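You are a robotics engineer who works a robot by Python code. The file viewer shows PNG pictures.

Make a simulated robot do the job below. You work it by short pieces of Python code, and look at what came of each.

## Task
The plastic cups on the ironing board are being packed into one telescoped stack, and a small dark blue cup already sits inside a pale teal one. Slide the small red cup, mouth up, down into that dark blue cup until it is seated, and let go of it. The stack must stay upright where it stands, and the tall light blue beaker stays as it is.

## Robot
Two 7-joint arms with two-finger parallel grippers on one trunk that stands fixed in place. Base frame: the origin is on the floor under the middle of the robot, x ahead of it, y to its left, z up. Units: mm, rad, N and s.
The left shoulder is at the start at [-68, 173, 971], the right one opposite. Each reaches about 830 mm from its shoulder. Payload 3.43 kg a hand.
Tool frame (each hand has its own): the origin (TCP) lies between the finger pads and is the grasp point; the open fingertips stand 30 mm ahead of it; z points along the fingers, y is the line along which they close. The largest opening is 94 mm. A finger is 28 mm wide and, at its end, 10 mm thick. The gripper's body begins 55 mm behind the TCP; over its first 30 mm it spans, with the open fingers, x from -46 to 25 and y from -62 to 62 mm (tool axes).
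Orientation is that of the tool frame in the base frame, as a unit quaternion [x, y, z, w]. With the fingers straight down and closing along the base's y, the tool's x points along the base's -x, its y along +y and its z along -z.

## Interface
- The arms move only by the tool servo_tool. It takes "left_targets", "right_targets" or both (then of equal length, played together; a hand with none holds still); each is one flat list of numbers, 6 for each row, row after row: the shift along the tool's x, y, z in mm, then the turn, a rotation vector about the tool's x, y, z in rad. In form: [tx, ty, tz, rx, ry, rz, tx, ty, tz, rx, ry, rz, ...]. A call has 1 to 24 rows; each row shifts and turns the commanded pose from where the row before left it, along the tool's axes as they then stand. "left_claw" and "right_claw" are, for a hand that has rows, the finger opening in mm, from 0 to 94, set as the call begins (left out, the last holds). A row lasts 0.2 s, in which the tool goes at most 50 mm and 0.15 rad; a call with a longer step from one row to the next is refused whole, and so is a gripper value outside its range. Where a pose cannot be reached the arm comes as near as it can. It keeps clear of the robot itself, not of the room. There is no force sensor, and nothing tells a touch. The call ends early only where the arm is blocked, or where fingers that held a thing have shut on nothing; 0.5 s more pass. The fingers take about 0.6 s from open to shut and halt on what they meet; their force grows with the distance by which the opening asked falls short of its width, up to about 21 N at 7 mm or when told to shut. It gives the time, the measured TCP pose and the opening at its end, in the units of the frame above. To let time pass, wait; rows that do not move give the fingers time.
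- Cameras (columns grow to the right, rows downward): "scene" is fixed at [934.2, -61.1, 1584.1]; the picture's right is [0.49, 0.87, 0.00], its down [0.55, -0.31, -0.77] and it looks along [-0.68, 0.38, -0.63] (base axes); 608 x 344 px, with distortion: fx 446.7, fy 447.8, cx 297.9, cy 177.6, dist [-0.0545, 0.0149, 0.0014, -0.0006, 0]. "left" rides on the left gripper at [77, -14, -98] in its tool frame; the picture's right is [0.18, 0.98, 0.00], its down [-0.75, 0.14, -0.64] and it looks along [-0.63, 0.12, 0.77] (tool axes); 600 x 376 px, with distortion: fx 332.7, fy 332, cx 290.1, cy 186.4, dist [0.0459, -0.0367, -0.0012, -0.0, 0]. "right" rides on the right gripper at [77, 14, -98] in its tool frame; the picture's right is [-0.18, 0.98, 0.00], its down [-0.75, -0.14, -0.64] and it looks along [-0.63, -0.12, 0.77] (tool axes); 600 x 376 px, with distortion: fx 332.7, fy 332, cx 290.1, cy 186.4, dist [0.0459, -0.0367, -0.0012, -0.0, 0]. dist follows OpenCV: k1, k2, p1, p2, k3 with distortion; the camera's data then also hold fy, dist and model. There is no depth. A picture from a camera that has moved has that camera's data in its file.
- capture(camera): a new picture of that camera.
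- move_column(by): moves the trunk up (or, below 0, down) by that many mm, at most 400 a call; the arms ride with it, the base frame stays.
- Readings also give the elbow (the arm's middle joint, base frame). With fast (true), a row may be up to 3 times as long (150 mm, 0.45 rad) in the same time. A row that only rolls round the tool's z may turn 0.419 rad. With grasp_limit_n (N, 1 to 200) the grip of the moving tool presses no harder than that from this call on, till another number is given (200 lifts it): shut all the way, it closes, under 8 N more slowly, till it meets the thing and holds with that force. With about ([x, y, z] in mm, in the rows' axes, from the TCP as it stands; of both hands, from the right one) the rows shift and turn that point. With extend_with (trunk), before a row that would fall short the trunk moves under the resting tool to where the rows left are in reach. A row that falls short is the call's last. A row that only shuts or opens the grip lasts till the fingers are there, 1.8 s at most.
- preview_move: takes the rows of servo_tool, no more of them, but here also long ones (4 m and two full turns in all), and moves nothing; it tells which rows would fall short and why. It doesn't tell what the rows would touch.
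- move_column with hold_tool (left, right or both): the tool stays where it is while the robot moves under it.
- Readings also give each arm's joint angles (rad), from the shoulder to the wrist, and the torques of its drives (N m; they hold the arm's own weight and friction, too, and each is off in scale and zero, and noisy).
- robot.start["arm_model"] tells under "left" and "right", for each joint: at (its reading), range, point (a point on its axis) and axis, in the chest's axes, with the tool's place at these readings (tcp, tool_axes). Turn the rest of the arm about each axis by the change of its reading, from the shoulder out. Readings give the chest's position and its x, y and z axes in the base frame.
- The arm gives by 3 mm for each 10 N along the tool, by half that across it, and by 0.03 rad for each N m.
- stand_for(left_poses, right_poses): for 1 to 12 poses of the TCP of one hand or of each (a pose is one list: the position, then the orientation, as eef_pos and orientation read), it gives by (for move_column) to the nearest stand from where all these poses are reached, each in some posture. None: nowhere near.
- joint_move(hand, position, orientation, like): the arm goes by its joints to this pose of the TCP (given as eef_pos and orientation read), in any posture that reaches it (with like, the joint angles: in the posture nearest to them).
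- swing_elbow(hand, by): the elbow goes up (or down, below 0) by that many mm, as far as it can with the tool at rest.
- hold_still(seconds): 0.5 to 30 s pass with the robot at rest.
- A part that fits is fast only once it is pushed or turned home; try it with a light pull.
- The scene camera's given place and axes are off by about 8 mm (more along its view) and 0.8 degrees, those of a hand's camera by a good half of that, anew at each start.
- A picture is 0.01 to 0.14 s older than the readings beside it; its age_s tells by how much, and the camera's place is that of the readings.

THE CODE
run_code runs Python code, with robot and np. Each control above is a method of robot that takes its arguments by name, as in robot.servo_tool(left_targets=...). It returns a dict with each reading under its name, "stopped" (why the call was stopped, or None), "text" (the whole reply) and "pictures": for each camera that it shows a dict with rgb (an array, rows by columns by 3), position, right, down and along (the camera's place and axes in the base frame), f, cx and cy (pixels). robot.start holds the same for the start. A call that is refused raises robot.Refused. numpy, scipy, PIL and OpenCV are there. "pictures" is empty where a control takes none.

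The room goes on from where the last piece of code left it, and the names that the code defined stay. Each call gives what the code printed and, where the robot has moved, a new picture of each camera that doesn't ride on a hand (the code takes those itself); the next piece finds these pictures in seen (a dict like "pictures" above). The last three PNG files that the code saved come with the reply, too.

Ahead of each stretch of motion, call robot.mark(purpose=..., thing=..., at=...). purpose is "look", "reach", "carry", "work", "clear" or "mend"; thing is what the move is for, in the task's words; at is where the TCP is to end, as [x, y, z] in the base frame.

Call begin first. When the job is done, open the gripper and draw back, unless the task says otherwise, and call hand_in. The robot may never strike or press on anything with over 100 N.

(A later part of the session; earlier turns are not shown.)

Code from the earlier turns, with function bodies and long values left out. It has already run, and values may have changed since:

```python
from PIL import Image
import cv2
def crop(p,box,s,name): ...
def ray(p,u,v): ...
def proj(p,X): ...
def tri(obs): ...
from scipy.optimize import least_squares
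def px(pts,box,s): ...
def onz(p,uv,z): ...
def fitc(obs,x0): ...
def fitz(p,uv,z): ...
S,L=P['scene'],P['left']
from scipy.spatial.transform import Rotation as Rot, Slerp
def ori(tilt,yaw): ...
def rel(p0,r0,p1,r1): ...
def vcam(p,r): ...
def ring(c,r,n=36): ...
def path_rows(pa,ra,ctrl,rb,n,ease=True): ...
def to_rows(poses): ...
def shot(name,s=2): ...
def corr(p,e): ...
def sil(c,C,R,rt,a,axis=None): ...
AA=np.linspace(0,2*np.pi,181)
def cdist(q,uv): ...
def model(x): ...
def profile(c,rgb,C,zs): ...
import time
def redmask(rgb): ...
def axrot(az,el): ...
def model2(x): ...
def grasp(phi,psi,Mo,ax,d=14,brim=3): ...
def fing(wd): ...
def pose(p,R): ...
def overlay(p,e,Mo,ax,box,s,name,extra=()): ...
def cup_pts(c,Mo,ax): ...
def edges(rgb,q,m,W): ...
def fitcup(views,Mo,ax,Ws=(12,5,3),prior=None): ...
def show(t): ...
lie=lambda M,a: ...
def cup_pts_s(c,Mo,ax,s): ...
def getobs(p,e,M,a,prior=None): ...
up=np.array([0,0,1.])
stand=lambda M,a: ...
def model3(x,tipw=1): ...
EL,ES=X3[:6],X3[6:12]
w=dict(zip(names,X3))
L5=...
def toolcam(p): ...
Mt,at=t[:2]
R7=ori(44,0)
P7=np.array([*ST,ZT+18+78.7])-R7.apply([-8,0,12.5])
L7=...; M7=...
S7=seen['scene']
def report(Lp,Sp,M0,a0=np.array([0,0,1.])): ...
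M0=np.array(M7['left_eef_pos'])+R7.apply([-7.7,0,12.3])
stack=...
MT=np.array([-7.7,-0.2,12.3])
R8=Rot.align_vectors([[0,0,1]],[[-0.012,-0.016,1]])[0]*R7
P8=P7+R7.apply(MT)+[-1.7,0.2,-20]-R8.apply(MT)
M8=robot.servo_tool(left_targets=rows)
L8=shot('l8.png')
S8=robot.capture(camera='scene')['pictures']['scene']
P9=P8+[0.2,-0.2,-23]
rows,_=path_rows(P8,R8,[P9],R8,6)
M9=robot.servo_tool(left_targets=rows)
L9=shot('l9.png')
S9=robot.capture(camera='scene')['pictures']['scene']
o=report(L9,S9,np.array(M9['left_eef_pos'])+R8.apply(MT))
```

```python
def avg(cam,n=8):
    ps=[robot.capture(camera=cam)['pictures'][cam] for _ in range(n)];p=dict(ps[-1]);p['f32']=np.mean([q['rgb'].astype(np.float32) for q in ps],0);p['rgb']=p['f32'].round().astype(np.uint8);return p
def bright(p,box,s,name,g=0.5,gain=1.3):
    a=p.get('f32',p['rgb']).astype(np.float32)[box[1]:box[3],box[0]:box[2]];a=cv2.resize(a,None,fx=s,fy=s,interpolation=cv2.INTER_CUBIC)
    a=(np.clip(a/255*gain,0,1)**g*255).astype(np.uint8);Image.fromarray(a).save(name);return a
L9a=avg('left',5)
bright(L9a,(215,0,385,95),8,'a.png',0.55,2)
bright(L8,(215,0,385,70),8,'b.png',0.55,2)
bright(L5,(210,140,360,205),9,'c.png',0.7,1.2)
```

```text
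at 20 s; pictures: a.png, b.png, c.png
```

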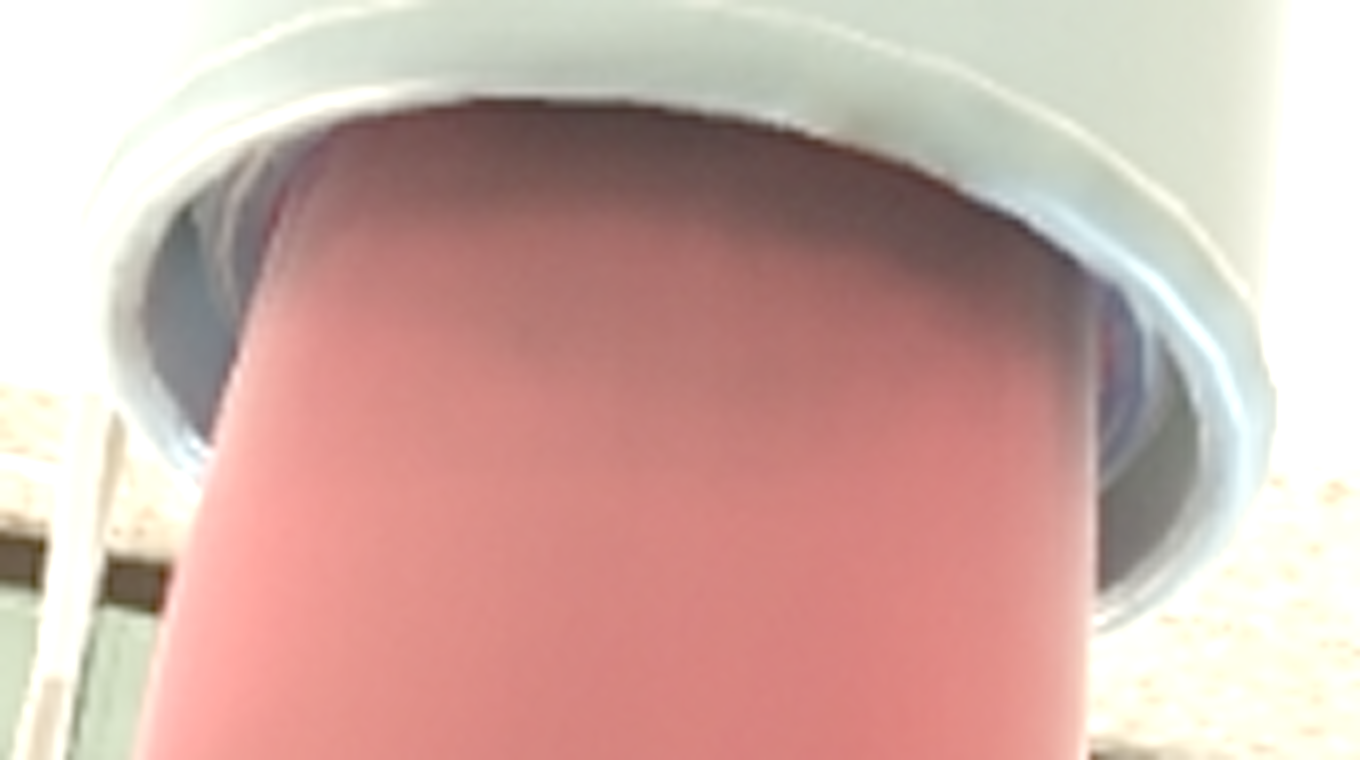

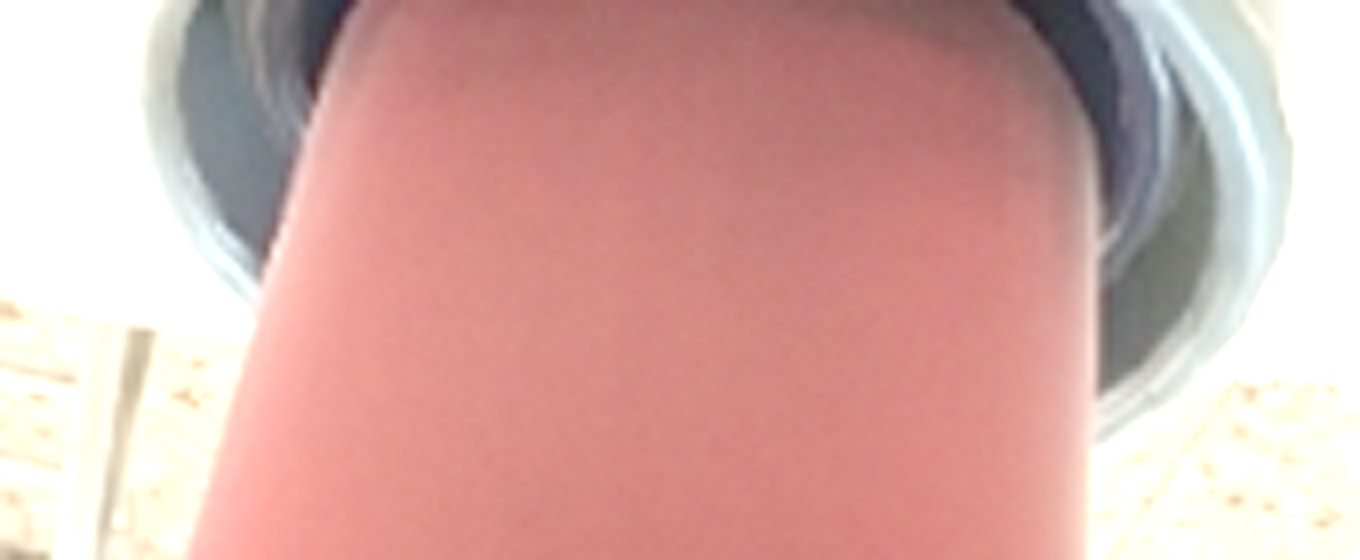

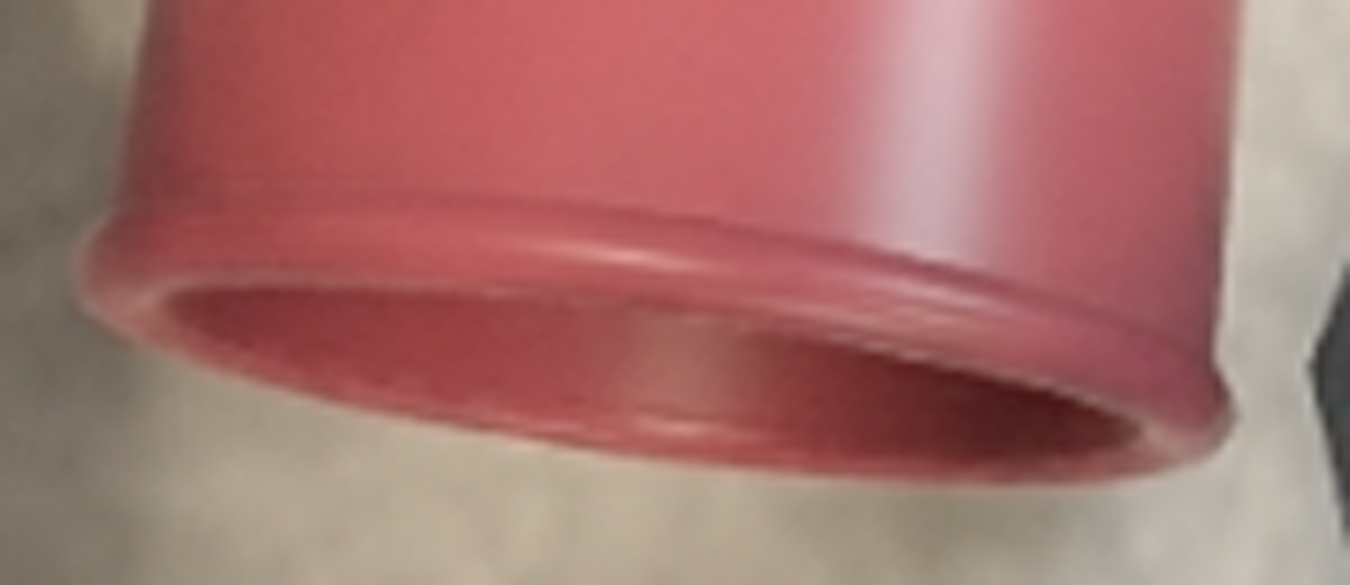

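```python
ti=px([(232,250),(262,190),(330,130),(420,98),(560,84),(700,96),(850,130),(1000,200),(1110,280),(1155,380),(1140,455),(1090,510),(240,320),(275,385)],(200,0),7)
to=px([(168,225),(180,310),(225,385),(1225,370),(1205,450),(1150,515),(1090,548),(190,160),(1200,275)],(200,0),7)
c=corr(L9,EL)
f=least_squares(lambda x:np.r_[cdist(sil(c,x[:3],32.3,-x[3],AA),ti),cdist(sil(c,x[:3],32.3,x[3],AA),to)],[538,240,968,2]);print(f.x.round(1),f.fun.round(1))
dxy=(o[0][0]-65*o[0][1])[:2]-f.x[:2];print('red minus teal',dxy.round(1))
if np.linalg.norm(dxy)<2.5:
    P10=P9+[0,0,6.5];zt=R8.apply([0,0,1]);P11=P10-130*zt
    rows1,_=path_rows(P9,R8,[P10],R8,3,ease=False);rows2,_=path_rows(P10,R8,[P11],R8,6)
    print(robot.preview_move(left_targets=rows1+rows2)['text'])
    robot.mark(purpose='clear',thing='small red cup',at=P11.tolist())
    M10=robot.servo_tool(left_targets=rows1,left_claw=84);print(M10['stopped'],M10['left_eef_pos'],M10['left_width'])
    L10=shot('l10.png')
    if M10['left_width']>78:
        M11=robot.servo_tool(left_targets=rows2);print(M11['stopped'],M11['left_eef_pos'],M11['left_width'])
        L11=shot('l11.png')
```

```text
[534.1 240.1 970.3   1.8] [ 0.7  0.9 -0.5 -0.7 -0.4  0.1  0.2  1.   0.3  0.8 -0.3 -1.3 -0.1 -1.2 -0.3  0.3  0.7 -0.6 -0.2  0.4  1.4 -0.4 -0.8]
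red minus teal [ 1.6 -0. ]
every row is in reach
None [523.9, 240.0, 1032.4] 83.5
None [433.3, 242.1, 1127.5] 83.5
at 22 s; pictures: scene, l10.png, l11.png
```

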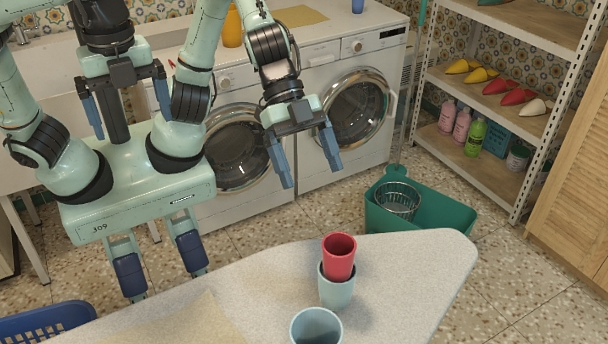

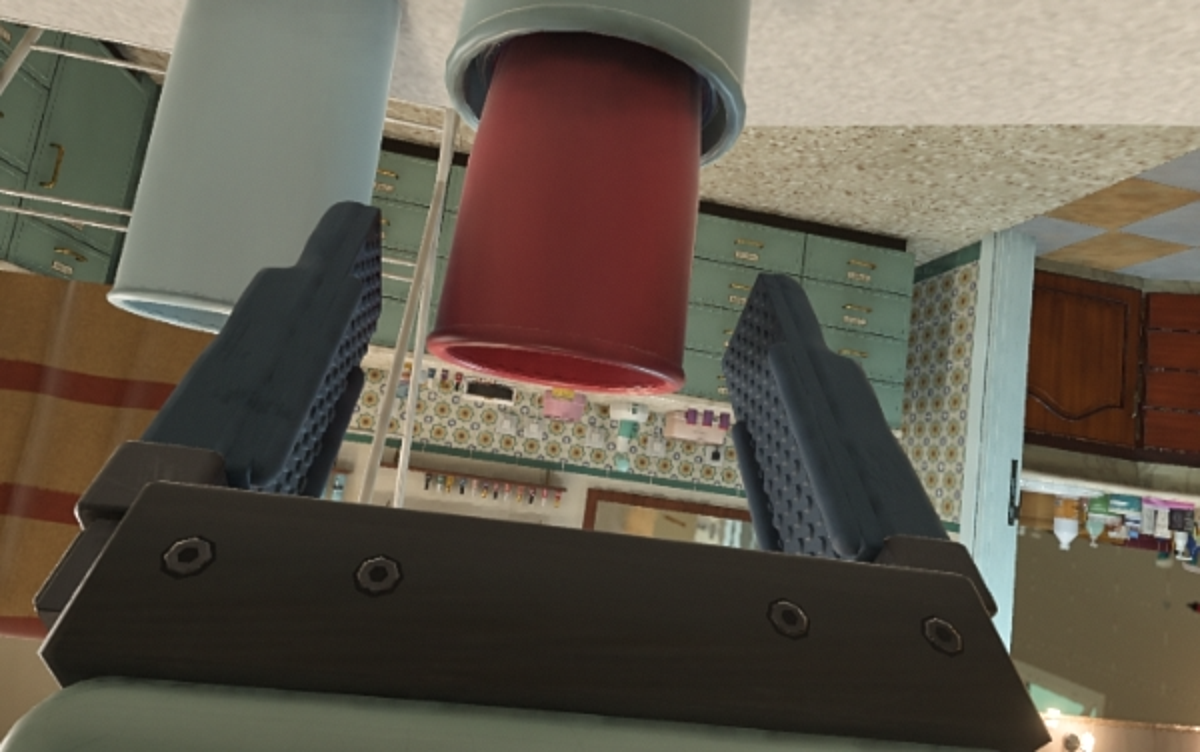

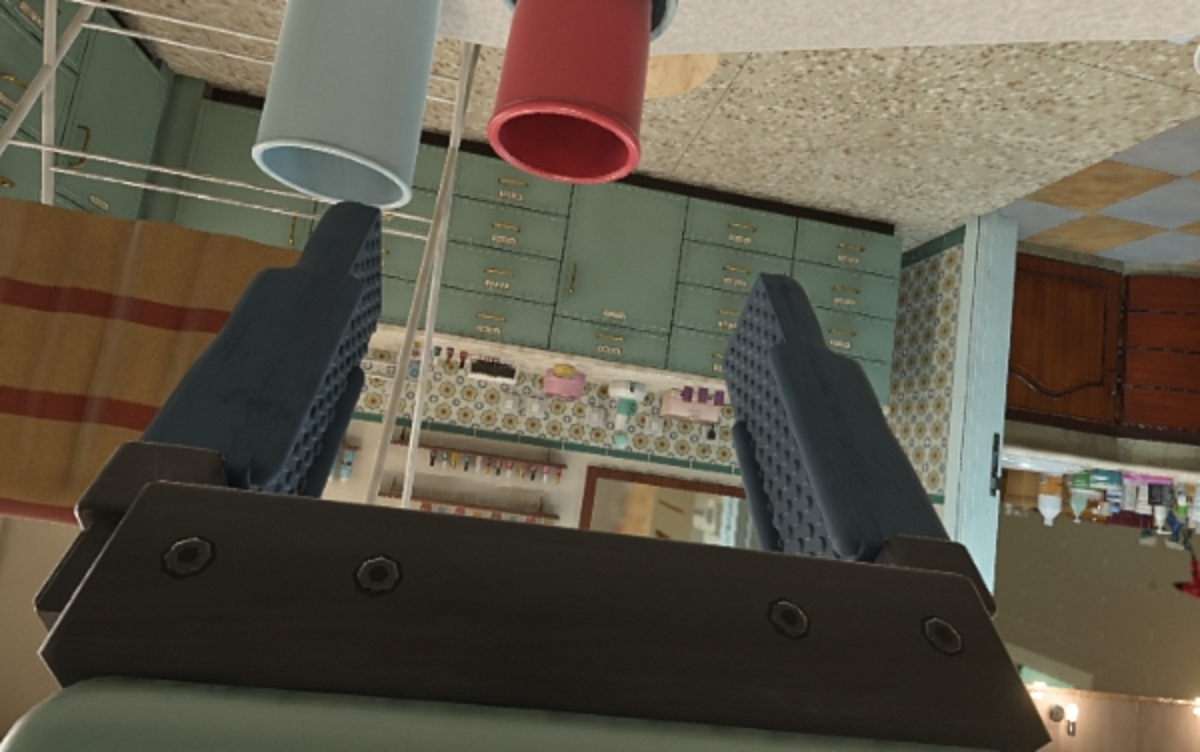

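```python
M0=np.array([537,240,1029.5])
for l in (L10,L11): show(fitcup([corr(l,EL)],M0,up,Ws=(8,4,2.5)))
time.sleep(1.5)
L12=robot.capture(camera='left')['pictures']['left'];S12=robot.capture(camera='scene')['pictures']['scene']
show(fitcup([corr(L12,EL)],M0,up,Ws=(8,4,2.5)))
im=Image.new('RGB',(1280,992));im.paste(crop(S,(285,220,365,344),8,'a.png'),(0,0));im.paste(crop(S12,(285,220,365,344),8,'a.png'),(640,0));im.save('a.png')
```

```text
[ 535.3  239.7 1029.4] [-0.013  0.001  1.   ] 0.29 [57]
[ 536.4  240.  1028.7] [0.027 0.002 1.   ] 0.23 [52]
[ 536.5  240.  1028.7] [0.028 0.003 1.   ] 0.22 [52]
at 22 s; pictures: a.png
```

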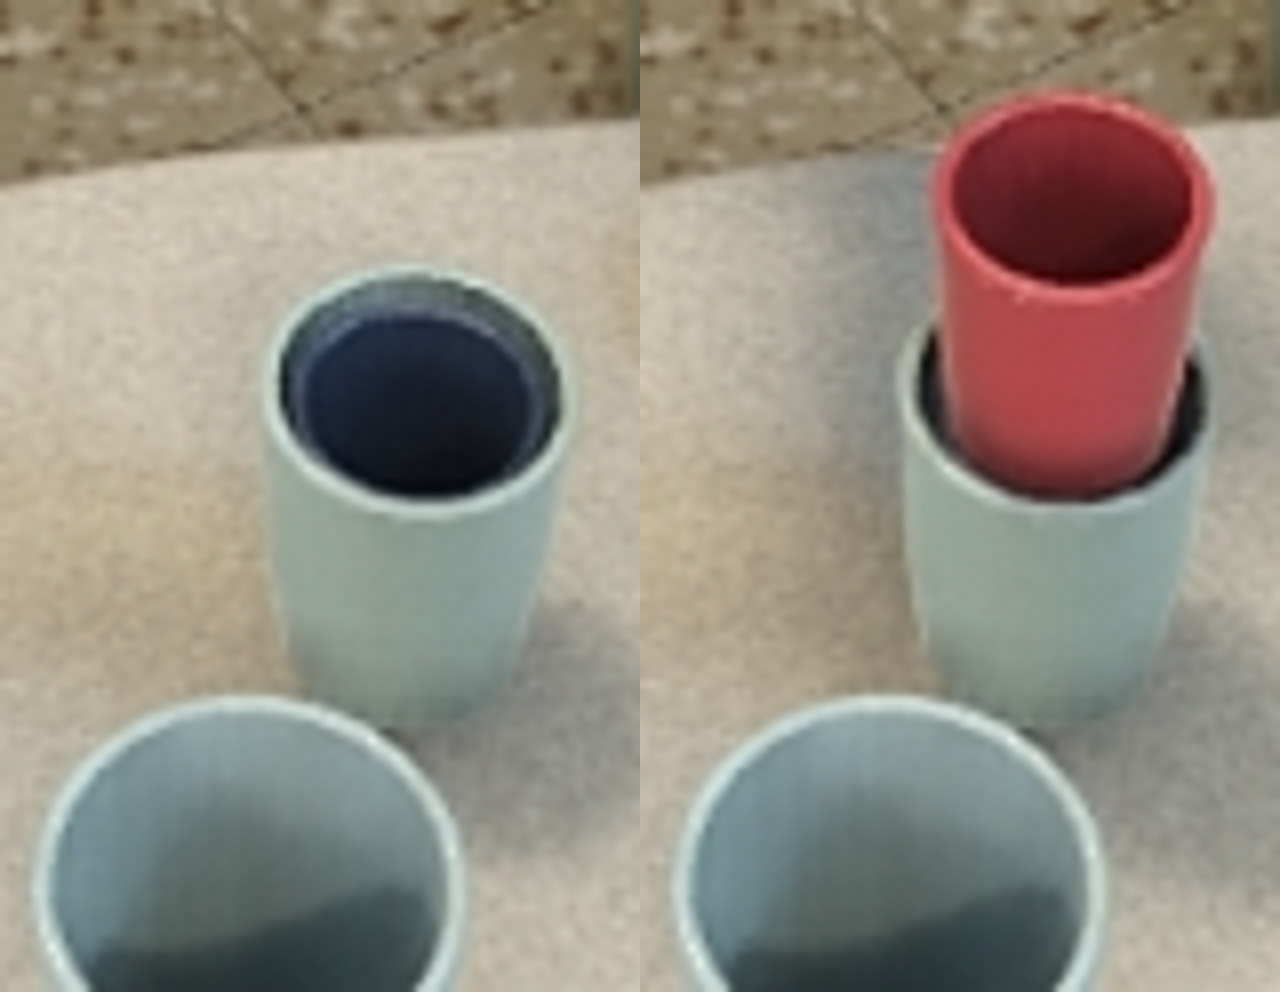

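Request:
hand_in()

```text
Handed in.
```

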